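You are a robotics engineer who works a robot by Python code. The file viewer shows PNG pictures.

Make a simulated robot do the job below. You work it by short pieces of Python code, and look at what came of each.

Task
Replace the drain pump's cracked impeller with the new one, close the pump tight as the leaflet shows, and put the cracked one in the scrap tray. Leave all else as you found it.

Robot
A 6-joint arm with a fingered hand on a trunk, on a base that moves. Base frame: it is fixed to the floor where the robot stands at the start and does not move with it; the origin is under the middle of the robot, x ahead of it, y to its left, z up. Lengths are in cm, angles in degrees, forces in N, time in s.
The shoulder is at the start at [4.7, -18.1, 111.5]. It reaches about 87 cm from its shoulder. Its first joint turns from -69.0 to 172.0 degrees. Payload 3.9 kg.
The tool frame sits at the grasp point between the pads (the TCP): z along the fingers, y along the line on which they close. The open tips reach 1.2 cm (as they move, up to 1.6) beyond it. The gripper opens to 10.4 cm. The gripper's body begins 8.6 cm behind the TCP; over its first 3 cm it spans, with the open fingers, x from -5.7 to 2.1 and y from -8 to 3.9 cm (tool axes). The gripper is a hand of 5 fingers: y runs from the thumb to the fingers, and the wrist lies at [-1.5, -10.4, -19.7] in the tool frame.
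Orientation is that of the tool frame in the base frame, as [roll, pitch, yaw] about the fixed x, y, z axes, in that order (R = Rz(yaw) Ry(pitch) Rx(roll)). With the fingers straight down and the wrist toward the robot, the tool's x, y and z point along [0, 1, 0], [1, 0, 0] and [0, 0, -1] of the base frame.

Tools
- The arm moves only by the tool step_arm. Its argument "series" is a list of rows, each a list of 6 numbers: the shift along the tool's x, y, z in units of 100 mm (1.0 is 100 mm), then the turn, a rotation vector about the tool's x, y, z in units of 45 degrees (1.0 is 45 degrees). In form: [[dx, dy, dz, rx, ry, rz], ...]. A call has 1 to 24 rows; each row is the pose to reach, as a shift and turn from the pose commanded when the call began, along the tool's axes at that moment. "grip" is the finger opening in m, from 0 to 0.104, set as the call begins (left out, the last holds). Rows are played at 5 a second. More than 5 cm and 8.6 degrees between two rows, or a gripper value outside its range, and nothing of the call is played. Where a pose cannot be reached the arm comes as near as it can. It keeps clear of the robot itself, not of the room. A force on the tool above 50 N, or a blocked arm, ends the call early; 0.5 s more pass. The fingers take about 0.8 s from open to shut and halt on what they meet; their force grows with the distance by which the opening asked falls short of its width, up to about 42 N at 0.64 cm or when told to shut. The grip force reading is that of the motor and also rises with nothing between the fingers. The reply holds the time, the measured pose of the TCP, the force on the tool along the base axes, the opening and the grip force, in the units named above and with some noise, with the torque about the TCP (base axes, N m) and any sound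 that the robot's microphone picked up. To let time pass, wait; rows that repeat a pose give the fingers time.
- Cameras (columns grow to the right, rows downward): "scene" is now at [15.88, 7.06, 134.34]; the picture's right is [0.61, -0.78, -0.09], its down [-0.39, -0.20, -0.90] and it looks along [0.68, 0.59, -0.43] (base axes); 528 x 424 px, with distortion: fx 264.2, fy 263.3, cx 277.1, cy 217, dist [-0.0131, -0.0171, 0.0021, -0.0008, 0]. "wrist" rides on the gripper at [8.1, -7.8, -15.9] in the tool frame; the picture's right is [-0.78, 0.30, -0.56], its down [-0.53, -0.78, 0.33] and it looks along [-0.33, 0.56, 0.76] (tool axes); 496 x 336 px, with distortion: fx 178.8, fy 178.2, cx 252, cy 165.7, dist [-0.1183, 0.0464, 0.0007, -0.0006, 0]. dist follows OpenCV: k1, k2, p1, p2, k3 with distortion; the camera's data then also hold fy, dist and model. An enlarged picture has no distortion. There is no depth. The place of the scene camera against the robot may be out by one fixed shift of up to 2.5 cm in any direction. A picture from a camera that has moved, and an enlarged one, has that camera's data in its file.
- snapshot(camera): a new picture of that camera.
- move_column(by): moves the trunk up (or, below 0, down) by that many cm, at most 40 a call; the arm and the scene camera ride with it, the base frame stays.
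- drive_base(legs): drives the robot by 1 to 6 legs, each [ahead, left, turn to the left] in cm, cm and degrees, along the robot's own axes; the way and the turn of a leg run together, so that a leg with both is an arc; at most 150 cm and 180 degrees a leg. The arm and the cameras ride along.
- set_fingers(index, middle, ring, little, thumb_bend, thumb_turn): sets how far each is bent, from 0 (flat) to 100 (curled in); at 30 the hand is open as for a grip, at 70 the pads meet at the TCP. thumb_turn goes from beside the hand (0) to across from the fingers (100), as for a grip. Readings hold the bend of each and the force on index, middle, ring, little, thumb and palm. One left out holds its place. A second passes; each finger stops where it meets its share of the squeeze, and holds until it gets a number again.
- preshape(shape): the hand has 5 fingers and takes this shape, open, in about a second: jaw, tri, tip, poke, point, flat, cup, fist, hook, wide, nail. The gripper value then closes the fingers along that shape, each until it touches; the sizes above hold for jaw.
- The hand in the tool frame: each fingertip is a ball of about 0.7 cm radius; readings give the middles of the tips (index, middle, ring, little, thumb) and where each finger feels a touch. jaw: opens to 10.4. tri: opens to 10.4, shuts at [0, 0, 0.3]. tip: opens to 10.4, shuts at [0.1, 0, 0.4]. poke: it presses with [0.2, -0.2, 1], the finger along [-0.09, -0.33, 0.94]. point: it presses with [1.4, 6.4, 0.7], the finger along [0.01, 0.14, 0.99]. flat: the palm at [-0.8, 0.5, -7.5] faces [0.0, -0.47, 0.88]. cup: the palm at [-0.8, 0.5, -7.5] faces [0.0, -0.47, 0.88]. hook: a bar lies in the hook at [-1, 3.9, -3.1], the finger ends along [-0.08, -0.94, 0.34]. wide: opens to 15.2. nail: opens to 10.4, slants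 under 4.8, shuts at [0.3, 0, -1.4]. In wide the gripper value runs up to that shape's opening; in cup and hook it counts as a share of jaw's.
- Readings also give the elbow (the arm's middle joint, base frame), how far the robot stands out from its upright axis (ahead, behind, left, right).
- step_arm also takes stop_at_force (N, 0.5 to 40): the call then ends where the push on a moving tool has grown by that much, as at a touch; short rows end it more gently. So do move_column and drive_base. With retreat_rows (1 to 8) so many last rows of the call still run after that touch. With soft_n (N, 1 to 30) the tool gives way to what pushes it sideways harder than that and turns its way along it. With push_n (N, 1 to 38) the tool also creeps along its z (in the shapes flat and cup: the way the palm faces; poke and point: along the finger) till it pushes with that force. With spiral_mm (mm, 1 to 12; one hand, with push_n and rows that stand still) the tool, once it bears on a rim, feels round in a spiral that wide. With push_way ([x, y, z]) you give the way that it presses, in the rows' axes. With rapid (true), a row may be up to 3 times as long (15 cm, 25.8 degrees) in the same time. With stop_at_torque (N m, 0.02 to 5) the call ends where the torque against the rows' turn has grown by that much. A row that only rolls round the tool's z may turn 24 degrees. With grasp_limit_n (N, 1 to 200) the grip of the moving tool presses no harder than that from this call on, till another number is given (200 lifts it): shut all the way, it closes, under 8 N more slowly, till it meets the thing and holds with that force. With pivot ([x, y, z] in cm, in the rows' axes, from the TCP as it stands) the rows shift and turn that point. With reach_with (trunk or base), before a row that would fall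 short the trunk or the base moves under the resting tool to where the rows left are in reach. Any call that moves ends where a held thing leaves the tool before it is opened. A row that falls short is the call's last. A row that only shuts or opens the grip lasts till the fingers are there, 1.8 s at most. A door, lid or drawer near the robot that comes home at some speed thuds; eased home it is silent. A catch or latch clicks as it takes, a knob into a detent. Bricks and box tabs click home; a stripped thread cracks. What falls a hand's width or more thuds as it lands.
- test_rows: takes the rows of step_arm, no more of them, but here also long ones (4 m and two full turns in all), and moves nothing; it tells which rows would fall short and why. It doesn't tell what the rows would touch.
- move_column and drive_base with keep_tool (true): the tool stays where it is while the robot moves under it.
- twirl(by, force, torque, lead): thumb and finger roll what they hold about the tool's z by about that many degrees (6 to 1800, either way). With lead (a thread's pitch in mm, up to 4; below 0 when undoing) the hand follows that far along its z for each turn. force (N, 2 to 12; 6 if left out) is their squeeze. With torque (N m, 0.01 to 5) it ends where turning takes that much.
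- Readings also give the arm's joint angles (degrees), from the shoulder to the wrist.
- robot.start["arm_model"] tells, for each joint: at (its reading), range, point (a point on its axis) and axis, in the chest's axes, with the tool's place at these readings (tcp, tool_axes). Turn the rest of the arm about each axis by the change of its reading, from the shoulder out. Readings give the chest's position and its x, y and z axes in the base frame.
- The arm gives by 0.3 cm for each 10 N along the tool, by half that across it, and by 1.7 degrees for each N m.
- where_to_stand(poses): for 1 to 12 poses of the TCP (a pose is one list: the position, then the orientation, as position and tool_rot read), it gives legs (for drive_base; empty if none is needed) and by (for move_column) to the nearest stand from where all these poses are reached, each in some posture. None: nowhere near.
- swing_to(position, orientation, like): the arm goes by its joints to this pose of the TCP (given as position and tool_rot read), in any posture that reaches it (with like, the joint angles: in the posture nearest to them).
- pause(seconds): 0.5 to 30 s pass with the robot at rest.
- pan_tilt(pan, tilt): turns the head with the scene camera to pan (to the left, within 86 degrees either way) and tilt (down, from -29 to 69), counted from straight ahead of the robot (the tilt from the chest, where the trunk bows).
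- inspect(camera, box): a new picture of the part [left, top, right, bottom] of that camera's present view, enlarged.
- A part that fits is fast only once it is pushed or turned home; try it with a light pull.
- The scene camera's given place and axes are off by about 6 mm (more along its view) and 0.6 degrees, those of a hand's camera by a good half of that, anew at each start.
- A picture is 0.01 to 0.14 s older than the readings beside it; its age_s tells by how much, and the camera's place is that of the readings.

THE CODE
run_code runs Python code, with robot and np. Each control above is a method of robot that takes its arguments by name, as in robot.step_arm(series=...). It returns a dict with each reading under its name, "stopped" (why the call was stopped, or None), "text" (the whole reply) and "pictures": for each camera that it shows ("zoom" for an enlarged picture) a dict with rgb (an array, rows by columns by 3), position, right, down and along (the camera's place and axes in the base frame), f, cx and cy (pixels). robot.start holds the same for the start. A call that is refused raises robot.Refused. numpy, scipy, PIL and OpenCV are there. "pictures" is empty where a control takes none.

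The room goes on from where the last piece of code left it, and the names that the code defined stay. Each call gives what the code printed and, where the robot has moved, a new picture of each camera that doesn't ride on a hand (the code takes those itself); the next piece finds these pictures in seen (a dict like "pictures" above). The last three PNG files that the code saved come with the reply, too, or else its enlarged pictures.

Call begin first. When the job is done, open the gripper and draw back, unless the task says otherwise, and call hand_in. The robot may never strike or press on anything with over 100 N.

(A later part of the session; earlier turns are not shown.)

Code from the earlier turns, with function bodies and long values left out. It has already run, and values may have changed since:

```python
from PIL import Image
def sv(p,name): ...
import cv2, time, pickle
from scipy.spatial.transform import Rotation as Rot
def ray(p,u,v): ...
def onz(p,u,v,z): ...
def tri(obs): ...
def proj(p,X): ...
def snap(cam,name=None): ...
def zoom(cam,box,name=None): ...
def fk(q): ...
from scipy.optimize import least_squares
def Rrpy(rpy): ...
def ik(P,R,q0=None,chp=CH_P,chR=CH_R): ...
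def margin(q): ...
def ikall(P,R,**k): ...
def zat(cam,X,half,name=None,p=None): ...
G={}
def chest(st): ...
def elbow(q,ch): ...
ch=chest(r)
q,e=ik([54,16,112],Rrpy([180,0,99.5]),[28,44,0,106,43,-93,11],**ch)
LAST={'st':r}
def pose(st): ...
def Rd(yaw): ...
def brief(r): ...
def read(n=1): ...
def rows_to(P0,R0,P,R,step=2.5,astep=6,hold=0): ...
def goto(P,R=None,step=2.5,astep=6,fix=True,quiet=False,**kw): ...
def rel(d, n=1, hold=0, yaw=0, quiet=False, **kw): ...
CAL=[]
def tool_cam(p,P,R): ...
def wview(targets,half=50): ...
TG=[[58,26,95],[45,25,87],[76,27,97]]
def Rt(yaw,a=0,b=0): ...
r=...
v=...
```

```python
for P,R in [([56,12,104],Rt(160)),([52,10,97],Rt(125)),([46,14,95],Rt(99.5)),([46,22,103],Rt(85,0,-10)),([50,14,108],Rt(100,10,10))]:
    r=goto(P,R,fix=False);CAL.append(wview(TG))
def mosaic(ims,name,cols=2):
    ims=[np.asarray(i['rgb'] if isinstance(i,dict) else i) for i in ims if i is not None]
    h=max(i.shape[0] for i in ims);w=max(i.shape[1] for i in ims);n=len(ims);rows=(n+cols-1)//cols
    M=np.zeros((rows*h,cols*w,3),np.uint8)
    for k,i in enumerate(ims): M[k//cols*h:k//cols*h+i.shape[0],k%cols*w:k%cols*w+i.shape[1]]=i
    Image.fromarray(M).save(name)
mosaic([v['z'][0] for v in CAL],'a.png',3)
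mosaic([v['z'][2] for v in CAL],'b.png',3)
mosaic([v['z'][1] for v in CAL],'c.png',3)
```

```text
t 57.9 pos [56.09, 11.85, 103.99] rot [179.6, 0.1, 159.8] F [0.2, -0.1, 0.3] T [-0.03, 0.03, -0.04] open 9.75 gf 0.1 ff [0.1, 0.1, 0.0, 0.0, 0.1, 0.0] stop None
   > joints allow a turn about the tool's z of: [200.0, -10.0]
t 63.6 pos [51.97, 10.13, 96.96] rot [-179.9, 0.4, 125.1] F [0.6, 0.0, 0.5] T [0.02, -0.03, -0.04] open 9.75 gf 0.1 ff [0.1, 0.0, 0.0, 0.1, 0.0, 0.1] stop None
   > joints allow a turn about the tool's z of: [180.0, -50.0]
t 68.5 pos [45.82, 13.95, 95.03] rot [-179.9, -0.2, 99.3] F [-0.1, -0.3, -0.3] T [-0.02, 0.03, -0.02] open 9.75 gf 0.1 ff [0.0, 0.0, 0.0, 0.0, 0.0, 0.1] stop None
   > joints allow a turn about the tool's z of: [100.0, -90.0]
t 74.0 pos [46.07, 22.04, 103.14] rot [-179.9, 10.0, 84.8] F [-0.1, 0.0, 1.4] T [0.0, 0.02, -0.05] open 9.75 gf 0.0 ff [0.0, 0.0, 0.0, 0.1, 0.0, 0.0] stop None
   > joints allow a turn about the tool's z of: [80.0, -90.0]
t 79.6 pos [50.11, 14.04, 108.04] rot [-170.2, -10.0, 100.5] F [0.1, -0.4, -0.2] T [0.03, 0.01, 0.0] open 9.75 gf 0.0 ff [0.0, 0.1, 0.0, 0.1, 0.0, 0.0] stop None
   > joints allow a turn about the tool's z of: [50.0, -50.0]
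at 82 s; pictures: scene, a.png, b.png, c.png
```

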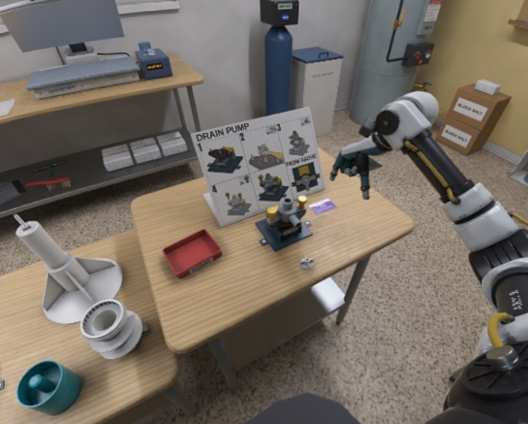

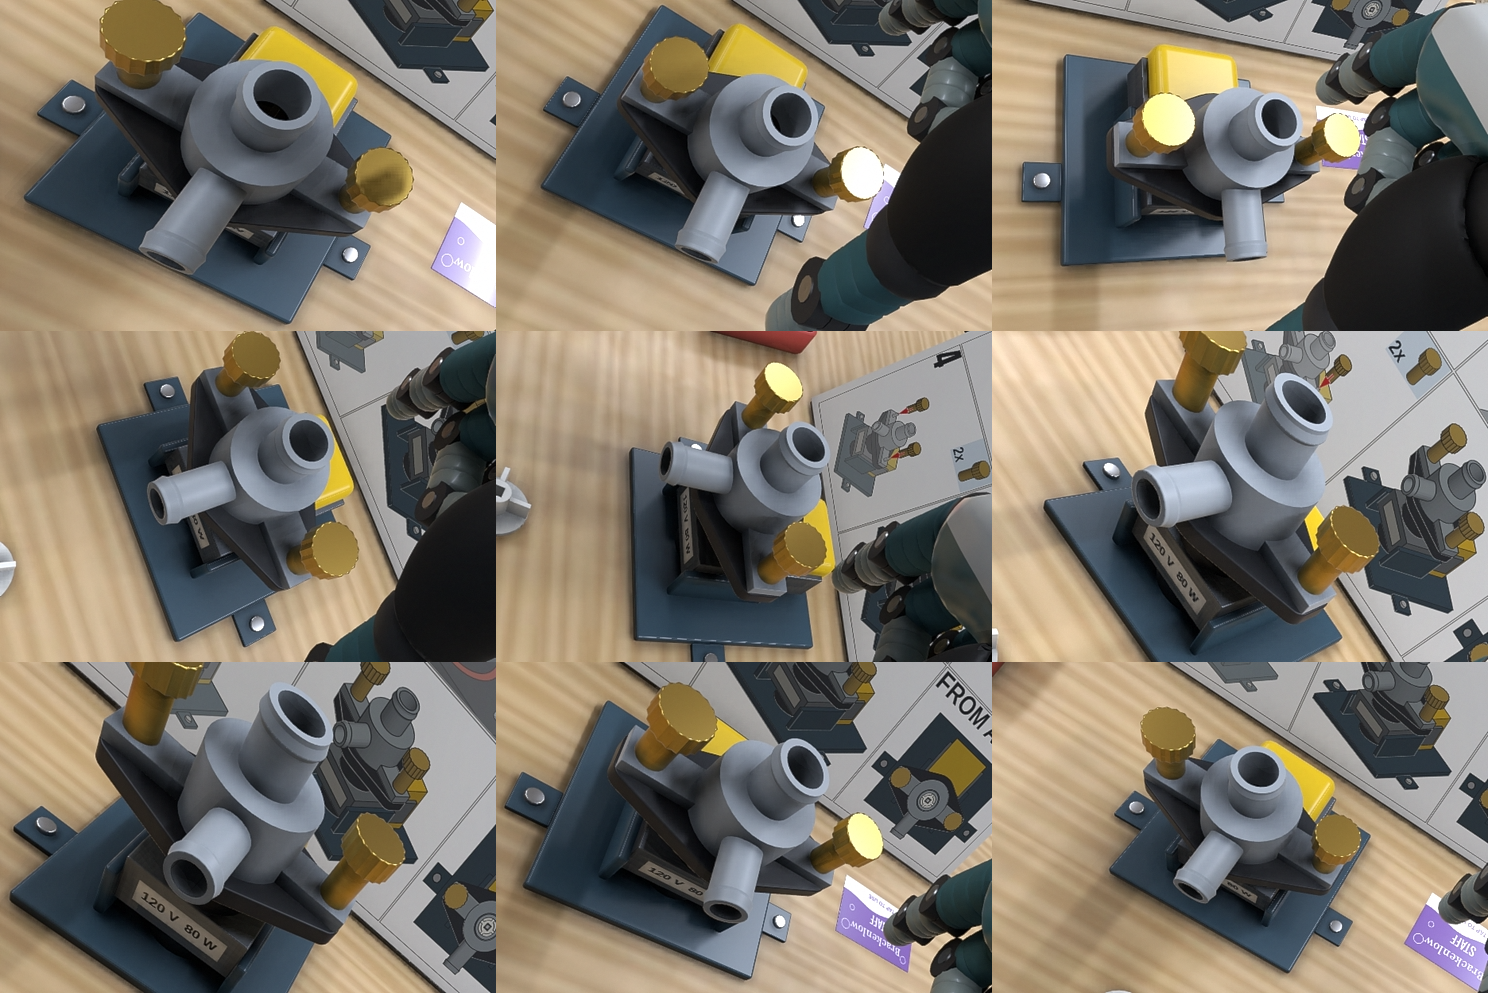

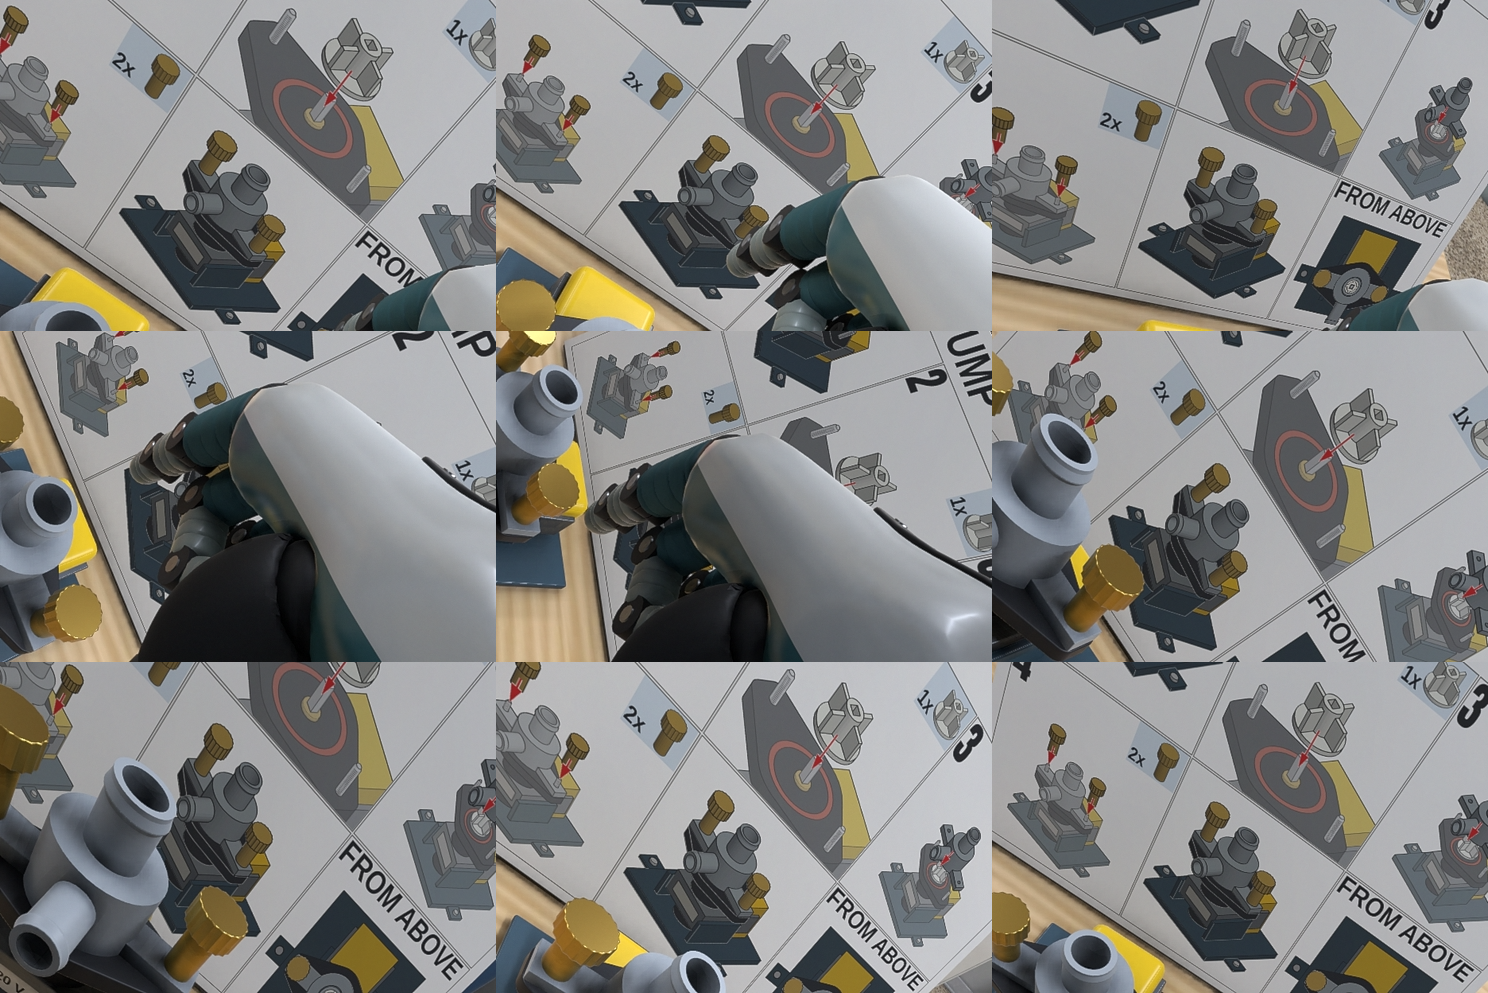

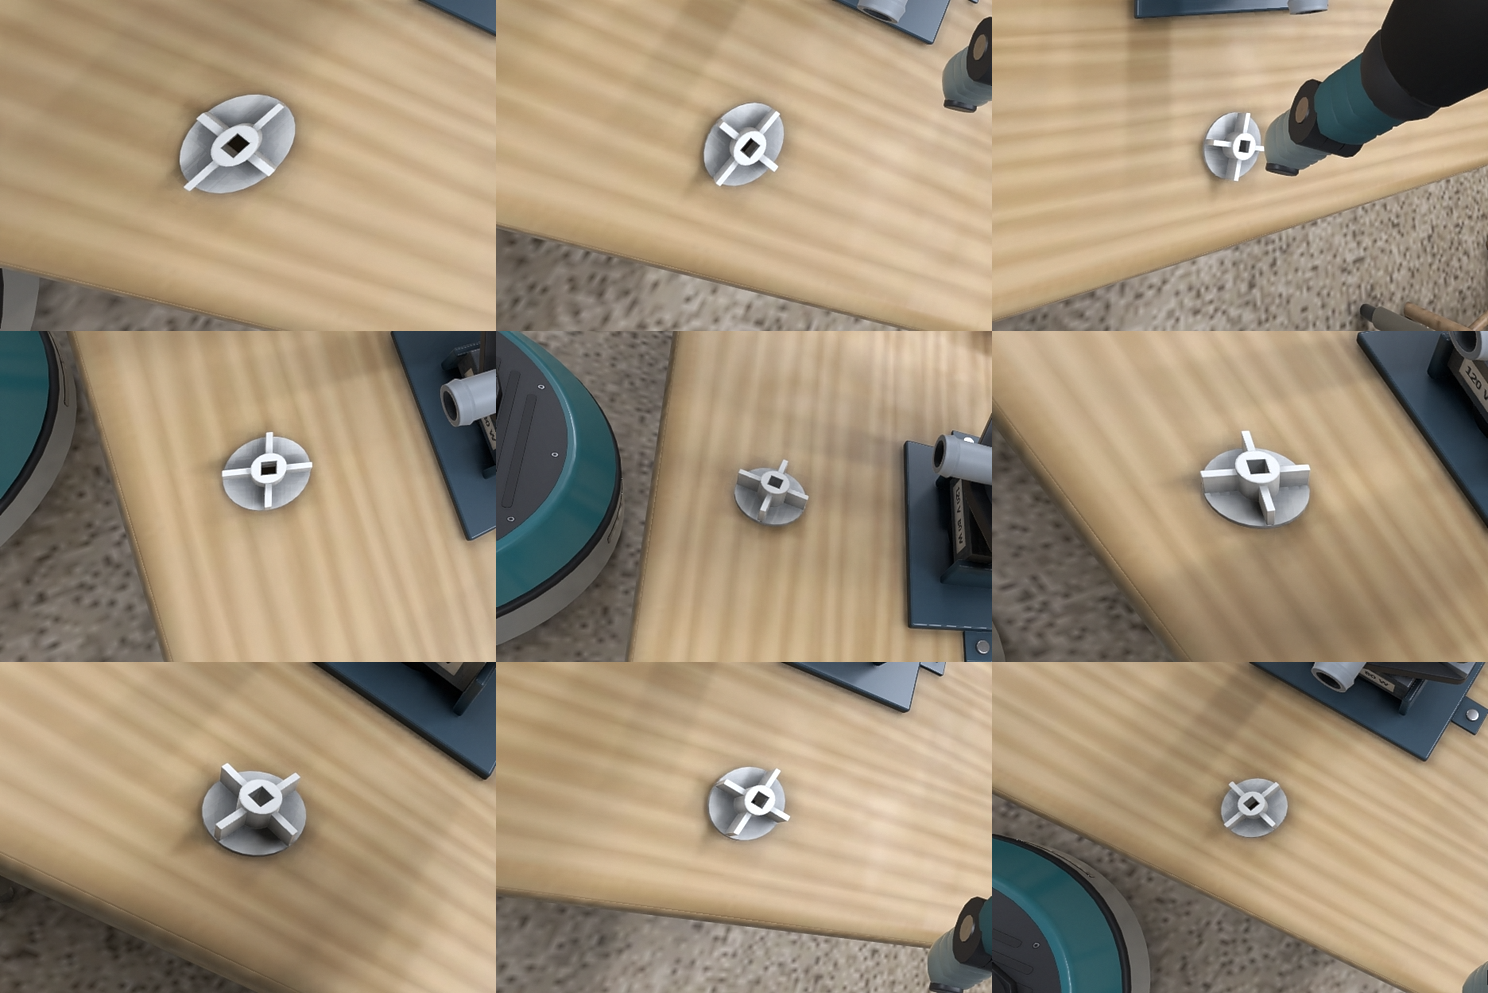

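```python
from itertools import combinations
sift=cv2.SIFT_create(contrastThreshold=0.02)
def ncoord(p,uv): uv=np.atleast_2d(uv).astype(float);return np.c_[(uv[:,0]-p['cx'])/p['f'],(uv[:,1]-p['cy'])/p['f'],np.ones(len(uv))]
tc=[tool_cam(z,v['P'],v['R']) for v in CAL for z in v['z'] if z is not None]
T0=np.mean([a for a,b in tc],0);C0=Rot.from_matrix([b for a,b in tc]).mean().as_matrix();print(T0,C0,np.std([a for a,b in tc],0))
feat=[]
for v in CAL:
    K=[];D=[]
    for z in (v['z'][0],v['z'][2]):
        if z is None: continue
        k,d=sift.detectAndCompute(cv2.cvtColor(np.asarray(z['rgb']),cv2.COLOR_RGB2GRAY),None)
        K.append(ncoord(z,[x.pt for x in k]));D.append(d)
    feat.append((np.vstack(K),np.vstack(D)))
def camera(i,x):
    v=CAL[i];e=x[6+6*i:12+6*i]
    R=Rot.from_rotvec(e[3:]).as_matrix()@v['R'];P=v['P']+e[:3]
    return P+R@(T0+x[:3]),R@C0@Rot.from_rotvec(x[3:6]).as_matrix()
def pairres(ci,cj,a,b):
    da=a@ci[1].T;db=b@cj[1].T;da/=np.linalg.norm(da,axis=1)[:,None];db/=np.linalg.norm(db,axis=1)[:,None]
    n=np.cross(da,db);nn=np.linalg.norm(n,axis=1);w=cj[0]-ci[0]
    t=np.einsum('ij,ij->i',np.cross(w,db),n)/nn**2
    return (n@w)/nn,ci[0]+da*t[:,None]
x0=np.zeros(6+6*len(CAL));M=[]
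bf=cv2.BFMatcher()
for i,j in combinations(range(len(CAL)),2):
    m=[a for a,b in bf.knnMatch(feat[i][1],feat[j][1],k=2) if a.distance<0.7*b.distance]
    if not m: continue
    a=feat[i][0][[k.queryIdx for k in m]];b=feat[j][0][[k.trainIdx for k in m]]
    e,X=pairres(camera(i,x0),camera(j,x0),a,b)
    ok=(abs(e)<0.6)&(X[:,0]>66)&(X[:,0]<92)&(X[:,2]>84)&(X[:,2]<114)
    if ok.sum()>5: M.append((i,j,a[ok],b[ok],X[ok]))
XX=np.vstack([m[4] for m in M]);print(len(XX),[(m[0],m[1],len(m[2])) for m in M])
def mos(k,u,v): return (u-496*(k%3),v-331*(k//3))
man={'inlet':{0:(275,93),1:(789,112),2:(1277,119),3:(308,440),4:(807,444),5:(1303,402),6:(302,711),7:(805,766),8:(1259,770)},
'boltL':{0:(73,103),1:(571,99),2:(1041,180),3:(167,390),5:(1111,469),6:(46,824),7:(534,795),8:(1136,807)},
'boltR':{0:(350,254),1:(797,219),3:(257,623),7:(779,921),8:(1335,926)},
'nutL':{0:(143,31),1:(676,66),2:(1168,119),3:(254,355),4:(781,383),7:(687,711),8:(1168,729)},
'nutR':{0:(384,177),1:(857,173),2:(1336,136),3:(333,551),4:(802,546),5:(1349,534),6:(377,838),7:(861,835),8:(1338,836)}}
MAN={k:{i:ncoord(CAL[i]['z'][0],mos(i,*uv))[0] for i,uv in d.items()} for k,d in man.items()}
MAN['imp']={i:ncoord(CAL[i]['z'][1],mos(i,*uv))[0] for i,uv in {0:(235,145),1:(750,148),2:(1243,146),3:(268,468),4:(775,482),5:(1257,466),6:(260,796),7:(760,800),8:(1251,803)}.items()}
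def trin(cams,d):
    A=np.zeros((3,3));b=np.zeros(3);L=[]
    for i,n in d.items():
        o,C=cams[i];u=C@n;u/=np.linalg.norm(u);Mx=np.eye(3)-np.outer(u,u);A+=Mx;b+=Mx@o;L.append((o,Mx))
    X=np.linalg.solve(A,b);return X,np.array([Mx@(X-o) for o,Mx in L])
def res(x):
    cams=[camera(i,x) for i in range(len(CAL))];o=[]
    for i,j,a,b,_ in M: o.append(pairres(cams[i],cams[j],a,b)[0]/0.05)
    for k,d in MAN.items(): o.append(trin(cams,d)[1].ravel()/0.03)
    e=x[6:].reshape(-1,6);o+= [e[:,:3].ravel()/0.03,e[:,3:].ravel()/0.0012,x[:3]/0.4,x[3:6]/0.008]
    return np.concatenate(o)
s=least_squares(res,x0,loss='soft_l1');xs=s.x
print(xs[:3],np.degrees(xs[3:6]),np.median(abs(res(x0))),np.median(abs(res(xs))))
print(xs[6:].reshape(-1,6)*[1,1,1,57,57,57])
print('sd',np.sqrt(np.diag(np.linalg.inv(s.jac.T@s.jac)))[:6]*[1,1,1,57,57,57])
cams=[camera(i,xs) for i in range(len(CAL))]
for k,d in MAN.items():
    X,e=trin(cams,d);G[k]=X;print(k,X,np.linalg.norm(e,axis=1))
```

```text
[  8.19  -7.75 -15.78] [[-0.78 -0.53 -0.33]
 [ 0.3  -0.78  0.56]
 [-0.56  0.33  0.76]] [0.08 0.09 0.1 ]
3387 [(0, 1, 131), (0, 2, 164), (0, 3, 32), (0, 4, 21), (0, 5, 132), (0, 6, 72), (0, 7, 161), (0, 8, 172), (1, 2, 133), (1, 3, 41), (1, 4, 28), (1, 5, 93), (1, 6, 29), (1, 7, 111), (1, 8, 114), (2, 3, 29), (2, 4, 24), (2, 5, 121), (2, 6, 75), (2, 7, 180), (2, 8, 170), (3, 4, 31), (3, 5, 19), (3, 6, 6), (3, 7, 27), (3, 8, 26), (4, 5, 38), (4, 6, 8), (4, 7, 20), (4, 8, 46), (5, 6, 123), (5, 7, 198), (5, 8, 212), (6, 7, 176), (6, 8, 164), (7, 8, 260)]
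[-0.03 -0.2  -0.07] [ 0.04 -0.14 -0.  ] 2.208884716227158 0.23929511053154137
[[ 0.01 -0.    0.02 -0.01  0.03  0.03]
 [-0.09 -0.01  0.01  0.04  0.07 -0.06]
 [-0.02 -0.09  0.05 -0.07  0.08  0.06]
 [ 0.02 -0.1  -0.01 -0.08  0.01 -0.11]
 [-0.    0.01 -0.02 -0.01  0.07  0.08]
 [-0.01 -0.01  0.09  0.13 -0.08  0.01]
 [ 0.03  0.03 -0.01  0.03 -0.09 -0.06]
 [ 0.09  0.04 -0.04  0.   -0.05  0.16]
 [-0.01  0.03 -0.09 -0.06  0.   -0.03]]
sd [0.06 0.07 0.16 0.1  0.09 0.11]
inlet [ 58.57  26.9  100.07] [0.21 0.09 0.04 0.03 0.01 0.02 0.1  0.06 0.11]
boltL [57.27 34.92 86.87] [0.02 0.02 0.04 0.01 0.02 0.03 0.03 0.02]
boltR [59.87 18.83 86.75] [0.02 0.04 0.02 0.03 0.04]
nutL [57.72 31.96 98.59] [0.04 0.09 0.05 0.02 0.03 0.06 0.05]
nutR [59.44 21.79 98.39] [0.11 0.09 0.13 0.14 0.01 0.11 0.15 0.06 0.08]
imp [45.55 25.65 88.21] [0.01 0.05 0.05 0.04 0.01 0.01 0.02 0.03 0.01]
at 82 s; pictures: none, as the robot has not moved
```

```python
for v in CAL:
    print([tool_cam(z,v['P'],v['R'])[0].round(2).tolist() for z in [v['full']]+v['z'] if z is not None], np.degrees(Rot.from_matrix(C0.T@tool_cam(v['full'],v['P'],v['R'])[1]).as_rotvec()))
def Cmat(p): return Rot.from_matrix(np.array([p['right'],p['down'],p['along']]).T).as_matrix()
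camera_old=camera
def camera(i,x):
    v=CAL[i];e=x[6+6*i:12+6*i];zs=[z for z in v['z'] if z is not None]
    C=Rot.from_matrix([Cmat(z) for z in zs]).mean().as_matrix();o=np.mean([z['position'] for z in zs],0)
    C=Rot.from_rotvec(e[3:]).as_matrix()@C
    return o+e[:3]+v['R']@x[:3],C@Rot.from_rotvec(x[3:6]).as_matrix()
s2=least_squares(res,x0,loss='soft_l1');xs2=s2.x
print(s.cost,s2.cost,xs2[:3],np.degrees(xs2[3:6]));print(xs2[6:].reshape(-1,6)*[1,1,1,57,57,57])
cams=[camera(i,xs2) for i in range(len(CAL))]
for k,d in MAN.items():
    X,e=trin(cams,d);print(k,X,np.linalg.norm(e,axis=1))
for i in range(5):
    r=robot.pause(seconds=1);print(r['position'],r['tool_rot'],r['joint angles'],r['chest position'],r['robot x, y, heading'])
```

```text
[[8.29, -7.73, -15.84], [8.29, -7.73, -15.84], [8.29, -7.73, -15.84], [8.29, -7.73, -15.84]] [-0.1  -0.02 -0.1 ]
[[8.25, -7.82, -15.77], [8.23, -7.83, -15.77], [8.27, -7.83, -15.78], [8.27, -7.83, -15.79]] [-0.13 -0.02  0.03]
[[8.15, -7.89, -15.82], [8.18, -7.9, -15.83], [8.27, -7.92, -15.74], [8.26, -7.92, -15.75]] [ 0.08 -0.01 -0.09]
[[8.1, -7.68, -15.8], [8.13, -7.71, -15.8], [8.12, -7.72, -15.8], [8.11, -7.72, -15.79]] [ 0.09 -0.09 -0.04]
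[[8.13, -7.62, -15.62], [8.12, -7.63, -15.61], [8.12, -7.63, -15.61], [8.12, -7.63, -15.61]] [ 0.01 -0.05  0.09]
[[8.05, -7.78, -15.92], [8.06, -7.79, -15.92], [8.06, -7.79, -15.92], [8.06, -7.78, -15.92]] [ 0.05 -0.08  0.06]
[[8.28, -7.83, -15.66], [8.28, -7.84, -15.66], [8.27, -7.83, -15.66], [8.26, -7.83, -15.66]] [0.03 0.11 0.08]
[[8.24, -7.7, -15.91], [8.22, -7.7, -15.9], [8.23, -7.71, -15.9], [8.23, -7.71, -15.89]] [ 0.12 -0.06 -0.08]
[[8.16, -7.65, -15.68], [8.15, -7.65, -15.69], [8.15, -7.64, -15.68], [8.15, -7.64, -15.69]] [-0.    0.07 -0.02]
777.471213822377 770.5336857152134 [ 0.02 -0.08  0.38] [ 0.06 -0.23 -0.21]
[[-0.01 -0.02 -0.01  0.01  0.03 -0.02]
 [-0.01 -0.01  0.02  0.02  0.02 -0.03]
 [ 0.01 -0.14  0.01 -0.01  0.11  0.03]
 [ 0.01 -0.02 -0.03 -0.1   0.06 -0.14]
 [ 0.01 -0.01  0.11  0.02 -0.02  0.1 ]
 [-0.    0.09  0.01  0.06 -0.05  0.05]
 [ 0.07  0.01  0.01  0.06 -0.21 -0.02]
 [-0.03  0.04 -0.11 -0.05 -0.04  0.05]
 [-0.02  0.06 -0.02 -0.02  0.05 -0.01]]
inlet [58.54 27.03 99.68] [0.2  0.1  0.03 0.03 0.03 0.02 0.06 0.08 0.11]
boltL [57.19 34.99 86.56] [0.02 0.02 0.03 0.02 0.02 0.05 0.03 0.02]
boltR [59.83 18.99 86.47] [0.02 0.05 0.02 0.03 0.04]
nutL [57.68 32.06 98.22] [0.02 0.09 0.05 0.02 0.06 0.07 0.04]
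nutR [59.42 21.95 98.02] [0.11 0.08 0.12 0.13 0.03 0.09 0.12 0.07 0.08]
imp [45.57 25.73 87.93] [0.01 0.04 0.05 0.05 0.02 0.01 0.02 0.04 0.01]
[50.1, 14.03, 108.04] [-170.2, -10.0, 100.5] [23.0, 60.3, 0.0, 98.1, 68.9, -88.1, 10.4] [-5.64, 51.78, 131.01] [-3.14, 52.77, 9.4]
[50.1, 14.03, 108.04] [-170.2, -10.0, 100.5] [23.0, 60.3, 0.0, 98.1, 68.9, -88.1, 10.4] [-5.64, 51.78, 131.01] [-3.14, 52.77, 9.4]
[50.1, 14.03, 108.04] [-170.2, -10.0, 100.5] [23.0, 60.3, 0.0, 98.1, 68.9, -88.1, 10.4] [-5.64, 51.78, 131.01] [-3.14, 52.77, 9.4]
[50.1, 14.03, 108.04] [-170.2, -10.0, 100.5] [23.0, 60.3, 0.0, 98.1, 68.9, -88.1, 10.4] [-5.64, 51.78, 131.01] [-3.14, 52.77, 9.4]
[50.1, 14.03, 108.04] [-170.2, -10.0, 100.5] [23.0, 60.3, 0.0, 98.1, 68.9, -88.1, 10.4] [-5.64, 51.78, 131.01] [-3.14, 52.77, 9.4]
at 90 s; pictures: scene
```

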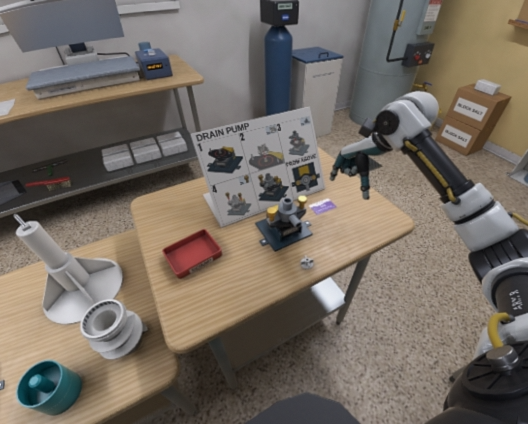

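```python
camera_new=camera
for nm,cf in (('tool',camera_old),('pic',camera_new)):
    def res2(y):
        x=np.r_[y,np.zeros(6*len(CAL))]
        cams=[cf(i,x) for i in range(len(CAL))];o=[]
        for i,j,a,b,_ in M: o.append(pairres(cams[i],cams[j],a,b)[0]/0.02)
        for k in ('boltL','boltR','imp'): o.append(trin(cams,MAN[k])[1].ravel()/0.01)
        o+=[y[:3]/0.4,y[3:]/0.008]
        return np.concatenate(o)
    s3=least_squares(res2,np.zeros(6),loss='soft_l1');print(nm,s3.cost,np.median(abs(res2(s3.x)))*0.02*10,'mm',s3.x[:3],np.degrees(s3.x[3:]))
    cams=[cf(i,np.r_[s3.x,np.zeros(54)]) for i in range(len(CAL))]
    for k,d in MAN.items():
        X,e=trin(cams,d);print(k,X,np.linalg.norm(e,axis=1))
```

```text
tool 10152.603301012918 0.6268713160272289 mm [-0.2  -0.33 -0.72] [-0.1  -0.58 -0.01]
inlet [ 58.54  26.84 100.41] [0.28 0.06 0.18 0.01 0.1  0.04 0.17 0.08 0.12]
boltL [57.15 35.02 87.05] [0.08 0.1  0.14 0.03 0.05 0.09 0.03 0.04]
boltR [59.75 18.73 86.93] [0.06 0.04 0.06 0.05 0.04]
nutL [57.69 31.97 98.88] [0.11 0.11 0.06 0.04 0.1  0.08 0.11]
nutR [59.41 21.69 98.7 ] [0.13 0.09 0.28 0.12 0.11 0.11 0.22 0.01 0.13]
imp [45.33 25.62 88.41] [0.14 0.16 0.18 0.02 0.13 0.07 0.06 0.07 0.03]
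pic 8480.976462554103 0.4183440257037168 mm [ 0.05 -0.09  0.08] [-0.05 -0.29 -0.44]
inlet [58.6  27.06 99.77] [0.23 0.07 0.05 0.06 0.1  0.05 0.04 0.19 0.15]
boltL [57.21 35.07 86.47] [0.05 0.1  0.06 0.11 0.02 0.09 0.11 0.04]
boltR [59.82 18.96 86.68] [0.03 0.03 0.08 0.01 0.04]
nutL [57.71 32.11 98.31] [0.05 0.1  0.07 0.1  0.15 0.17 0.08]
nutR [59.49 21.94 98.11] [0.11 0.09 0.15 0.07 0.1  0.08 0.15 0.16 0.12]
imp [45.5  25.68 87.92] [0.07 0.13 0.09 0.1  0.04 0.03 0.11 0.09 0.05]
at 90 s; pictures: none, as the robot has not moved
```

```python
camera=camera_old
CAMS=[camera(i,xs) for i in range(len(CAL))]
TC=T0+xs[:3];CC=C0@Rot.from_rotvec(xs[3:6]).as_matrix()
def withcam(z,cam):
    q=dict(z);q['position']=cam[0];q['right'],q['down'],q['along']=cam[1].T;return q
def projN(p,X):
    d=np.asarray(X,float)-np.array(p['position']);z=d@p['along']
    return np.stack([p['cx']+p['f']*(d@p['right'])/z,p['cy']+p['f']*(d@p['down'])/z],-1)
def rect(p,O,ex,ey,hw,hh,s=50,grid=1.0):
    # image: right=ex, up=ey; s px per cm
    W,H=int(2*hw*s),int(2*hh*s)
    a,b=np.meshgrid((np.arange(W)-W/2)/s,(H/2-np.arange(H))/s)
    uv=projN(p,np.array(O)+a[...,None]*np.array(ex)+b[...,None]*np.array(ey)).astype(np.float32)
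    im=cv2.remap(np.asarray(p['rgb']),uv[...,0],uv[...,1],cv2.INTER_CUBIC)
    if grid:
        o=im.copy()
        for k in range(-40,41):
            c=(255,0,0) if k==0 else (0,255,0)
            x=int(round(W/2+k*grid*s));y=int(round(H/2+k*grid*s))
            cv2.line(o,(x,0),(x,H),c,1);cv2.line(o,(0,y),(W,y),c,1)
        im=cv2.addWeighted(im,0.65,o,0.35,0)
    return im
TH=np.radians(9.7);EX=np.array([np.cos(TH),np.sin(TH),0]);EY=np.array([-np.sin(TH),np.cos(TH),0]);EZ=np.array([0,0,1.])
PC=np.array([58.57,26.88,0])
CZ=[withcam(v['z'][0],c) for v,c in zip(CAL,CAMS)]
mosaic([rect(CZ[i],PC+EZ*98.5,-EY,EX,7,2.5,70) for i in (0,3,8,7)],'a.png',1)
mosaic([rect(CZ[i],PC+EZ*96,-EY,EZ,7.5,5,60) for i in (6,5)],'b.png',1)
mosaic([rect(withcam(CAL[i]['z'][1],CAMS[i]),G['imp'],-EY,EX,2.5,2.5,100,0.5) for i in (0,3,6,8)],'c.png',2)
```

```text
at 90 s; pictures: a.png, b.png, c.png
```

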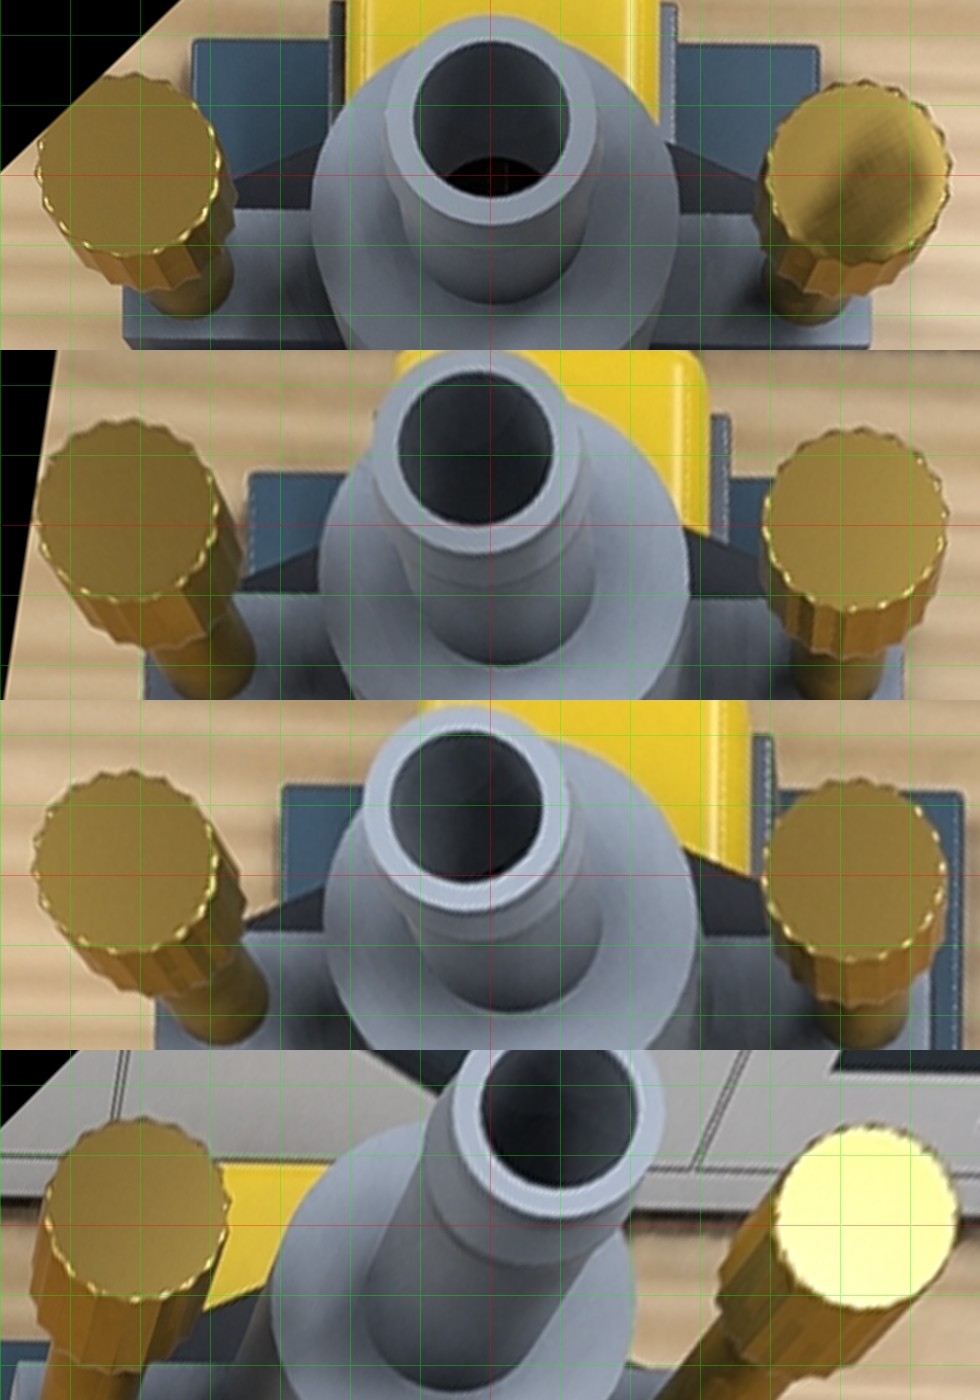

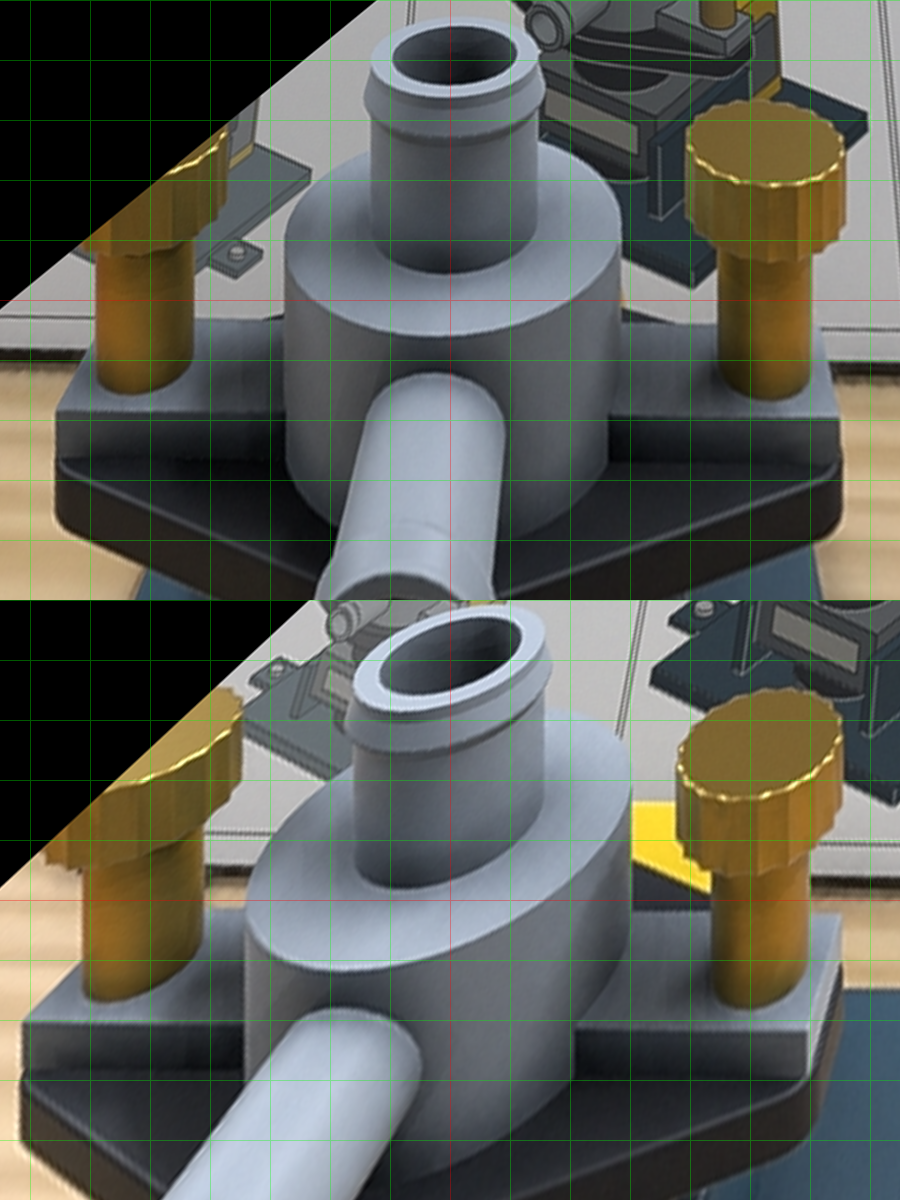

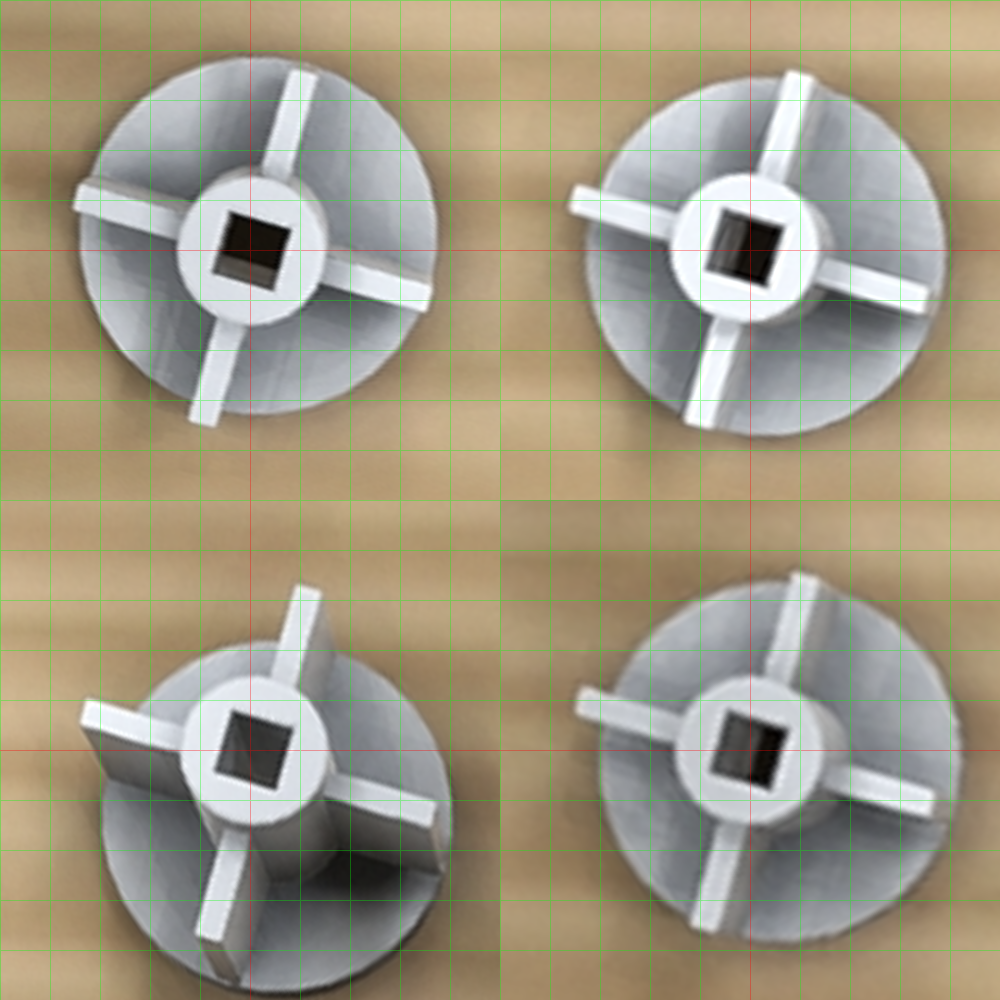

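```python
TH=np.radians(9.2);EX=np.array([np.cos(TH),np.sin(TH),0]);EY=np.array([-np.sin(TH),np.cos(TH),0])
PC=np.array([58.60,26.86,0]);NL=PC+5.2*EY;NR=PC-5.2*EY;print(NL,NR)
def read(n=1):
    st=robot.pause(seconds=0.5);LAST['st']=st
    return pose(st)
r=goto(NR+EZ*103,99.2,grip=0.04,fix=False)
print(r['fingertips'],r['opening'],r['joint angles'])
def wz(X,half=35,name=None,P=None):
    # wrist zoom around world point, camera from tool reading + calibration
    r=robot.snapshot(camera='wrist');p=r['pictures']['wrist']
    u,v=proj(p,X);u=np.clip(u,half*1.476,496-half*1.476);v=np.clip(v,half,336-half)
    z=zoom('wrist',[u-half*1.476,v-half,u+half*1.476,v+half])
    P,R=read()
    z=dict(z);z['raw']=(np.array(z['position']),Cmat(z));z['P']=P;z['R']=R;z['tips']=np.array(LAST['st']['fingertips'])
    z=withcam(z,(P+R@TC,R@CC))
    if name: sv(z,name)
    return z
def circ(im,p,X,r,n=EZ,c=(0,255,0),k=1):
    n=np.array(n,float);a=np.cross(n,[0.3,0.5,0.1]);a/=np.linalg.norm(a);b=np.cross(n,a);b/=np.linalg.norm(b)
    t=np.linspace(0,2*np.pi,60)[:,None]
    uv=projN(p,np.array(X)+r*(np.cos(t)*a+np.sin(t)*b))*k+(k-1)/2
    cv2.polylines(im,[(uv*16).astype(np.int32)],True,c,1,cv2.LINE_AA,4)
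def ball(im,p,X,r=0.7,c=(255,0,0),k=1): circ(im,p,X,r,np.array(X)-p['position'],c,k)
def big(p,k=2): return cv2.resize(np.asarray(p['rgb']),None,fx=k,fy=k,interpolation=cv2.INTER_CUBIC)
z=wz(NR+EZ*101.5,45);im=big(z)
for t in z['tips']: ball(im,z,z['P']+z['R']@t,k=2)
circ(im,z,NR+EZ*98.65,1.3,k=2);Image.fromarray(im).save('a.png')
SOFF=np.array([0.65,0.95,0.55])
def sz(X,half=30,name=None):
    p=snap('scene');u,v=proj(p,np.array(X)-SOFF)
    z=dict(zoom('scene',[u-half*1.245,v-half,u+half*1.245,v+half]));z['position']=np.array(z['position'])+SOFF
    if name: sv(z,name)
    return z
s_=sz(NR+EZ*102,33);im=big(s_)
for t in z['tips']: ball(im,s_,z['P']+z['R']@t,k=2)
circ(im,s_,NR+EZ*98.65,1.3,k=2);circ(im,s_,NL+EZ*98.65,1.3,k=2);Image.fromarray(im).save('b.png')
```

```text
[57.77 31.99  0.  ] [59.43 21.73  0.  ]
t 94.3 pos [59.52, 21.57, 102.78] rot [-179.7, 0.0, 99.0] F [-0.5, 1.4, 0.7] T [0.01, 0.03, 0.01] open 3.73 gf 0.0 ff [0.0, 0.0, 0.0, 0.0, 0.0, 0.0] stop None
   > joints allow a turn about the tool's z of: [130.0, -70.0]
[[-0.02, 2.72, 0.38], [-0.85, -0.39, -4.73], [-2.5, -0.7, -5.59], [-3.54, -0.82, -6.19], [-0.01, -2.75, 0.32]] 3.73 [33.2, 29.5, 0.0, 90.1, 29.0, -86.1, 0.3]
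at 95 s; pictures: scene, a.png, b.png
```

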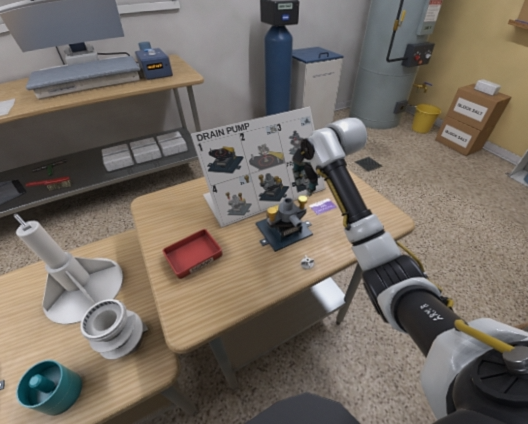

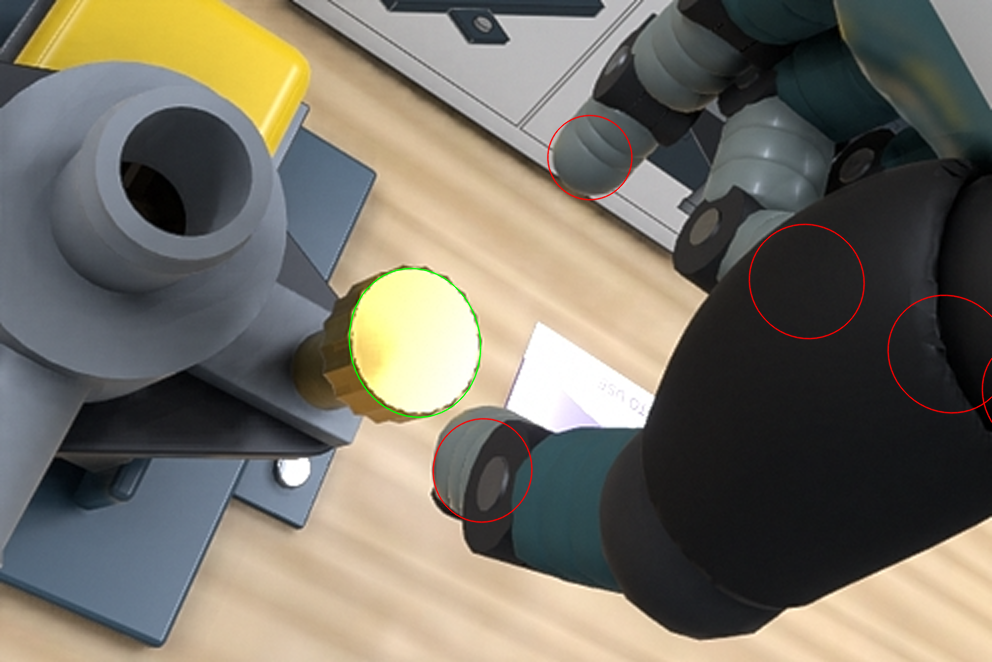

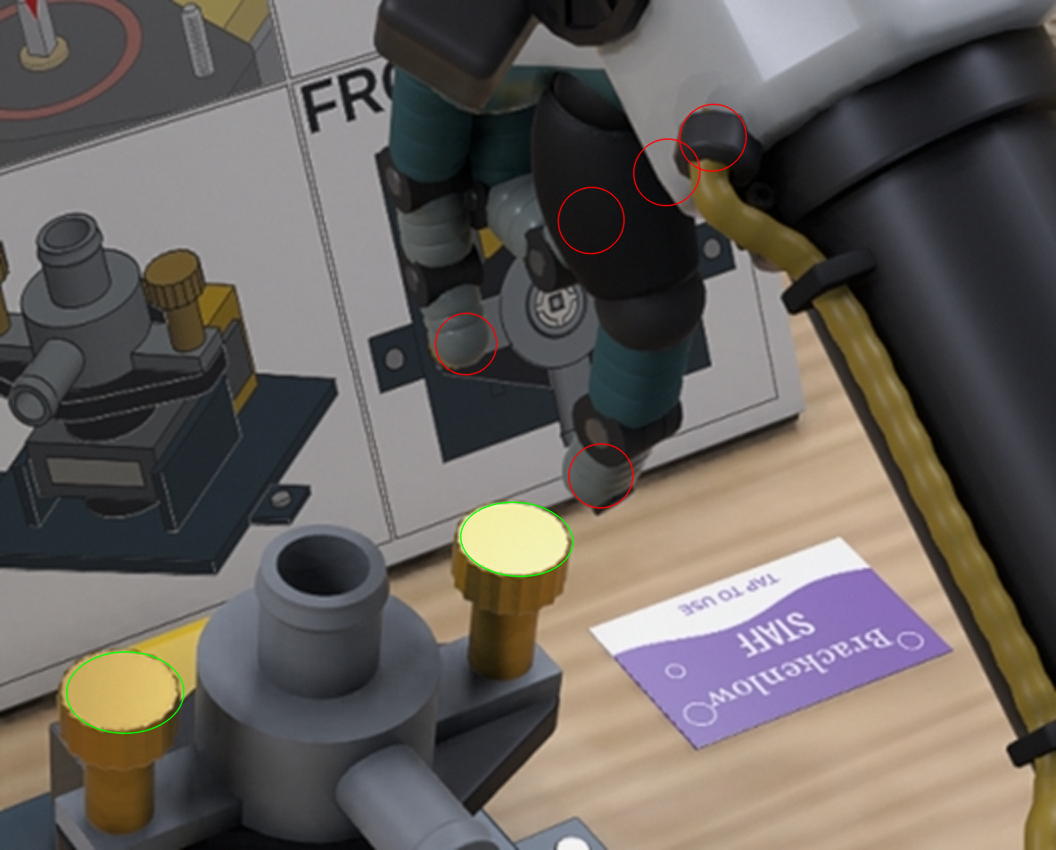

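```python
EST={'P':None,'R':None,'v':1.0}
def est_update(r,reset=False):
    P,R=pose(r);LAST['st']=r
    if reset or EST['P'] is None or np.linalg.norm(P-EST['P'])>0.45 or np.degrees(Rot.from_matrix(EST['R'].T@R).magnitude())>1.0:
        EST.update(P=P,R=R,v=1.0);return
    k=EST['v']/(EST['v']+1.0)
    EST['P']=EST['P']+k*(P-EST['P']);EST['R']=EST['R']@Rot.from_rotvec(k*Rot.from_matrix(EST['R'].T@R).as_rotvec()).as_matrix();EST['v']*=(1-k)
def play(rows,quiet=False,**kw):
    r=robot.step_arm(series=rows,**kw)
    a=np.array(rows[-1]);EST['P']=EST['P']+EST['R']@a[:3]*10;EST['R']=EST['R']@Rot.from_rotvec(np.radians(a[3:]*45)).as_matrix()
    EST['v']+=0.05+0.02*np.linalg.norm(a[:3])*10
    est_update(r,reset=bool(r['stopped']) or any(k in kw for k in('push_n','soft_n')))
    if not quiet: brief(r);print('   est',EST['P'],Rot.from_matrix(EST['R']).as_euler('xyz',degrees=True))
    return r
def goto(P,R=None,step=2.5,astep=6,hold=1,**kw):
    if R is None: R=EST['R']
    if np.isscalar(R): R=Rd(R)
    return play(rows_to(EST['P'],EST['R'],P,R,step,astep,hold),**kw)
def rel(d,yaw=0,**kw):
    return goto(EST['P']+np.array(d,float),Rot.from_euler('z',yaw,degrees=True).as_matrix()@EST['R'],**kw)
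def still(n=3,**kw): return play([[0]*6]*n,**kw)
def brief(r):
    print('t',r['time_s'],'pos',r['position'],'rot',r['tool_rot'],'F',r['wrist_force'],'T',r['ft_torque'],'open',r['opening'],'gf',r['grip_force'],'ff',r['finger forces'],'stop',r['stopped'])
    for l in r['text'].split('\n'):
        if l.split(':')[0] not in robot.start and l.strip() and not l.startswith('joints allow'): print('   >',l)
est_update(robot.pause(seconds=0.5),True)
goto(NR+EZ*101.5,99.2);goto(NR+EZ*100,99.2,step=1)
r=goto(NR+EZ*98.37,99.2,step=0.6,stop_at_force=4)
def both(X,wh=40,sh=22,extra=None):
    z=wz(X,wh);s_=sz(X,sh);out=[]
    for p in (z,s_):
        im=big(p)
        if extra: extra(im,p)
        out.append(im)
    Image.fromarray(out[0]).save('a.png');Image.fromarray(out[1]).save('b.png')
    return z,s_
z,s_=both(NR+EZ*98)
```

```text
t 96.2 pos [59.52, 21.8, 101.63] rot [179.6, -0.2, 99.0] F [0.4, 0.2, -0.3] T [-0.05, 0.01, 0.01] open 3.93 gf 0.0 ff [0.1, 0.0, 0.1, 0.0, 0.0, 0.1] stop None
   est [ 59.48  21.76 101.57] [179.79  -0.1   99.1 ]
t 97.2 pos [59.3, 21.88, 99.94] rot [179.9, 0.1, 99.5] F [-0.7, 1.0, -1.2] T [-0.02, -0.01, 0.01] open 3.93 gf 0.2 ff [0.0, 0.1, 0.0, 0.1, 0.0, 0.1] stop None
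   est [59.38 21.78 99.98] [179.96   0.04  99.31]
t 98.3 pos [59.31, 21.76, 98.45] rot [179.9, 0.0, 99.5] F [-0.3, -0.5, 0.1] T [-0.01, 0.02, -0.01] open 3.93 gf 0.1 ff [0.0, 0.1, 0.0, 0.1, 0.0, 0.1] stop None
   est [59.39 21.74 98.4 ] [179.97  -0.    99.29]
at 99 s; pictures: scene, a.png, b.png
```

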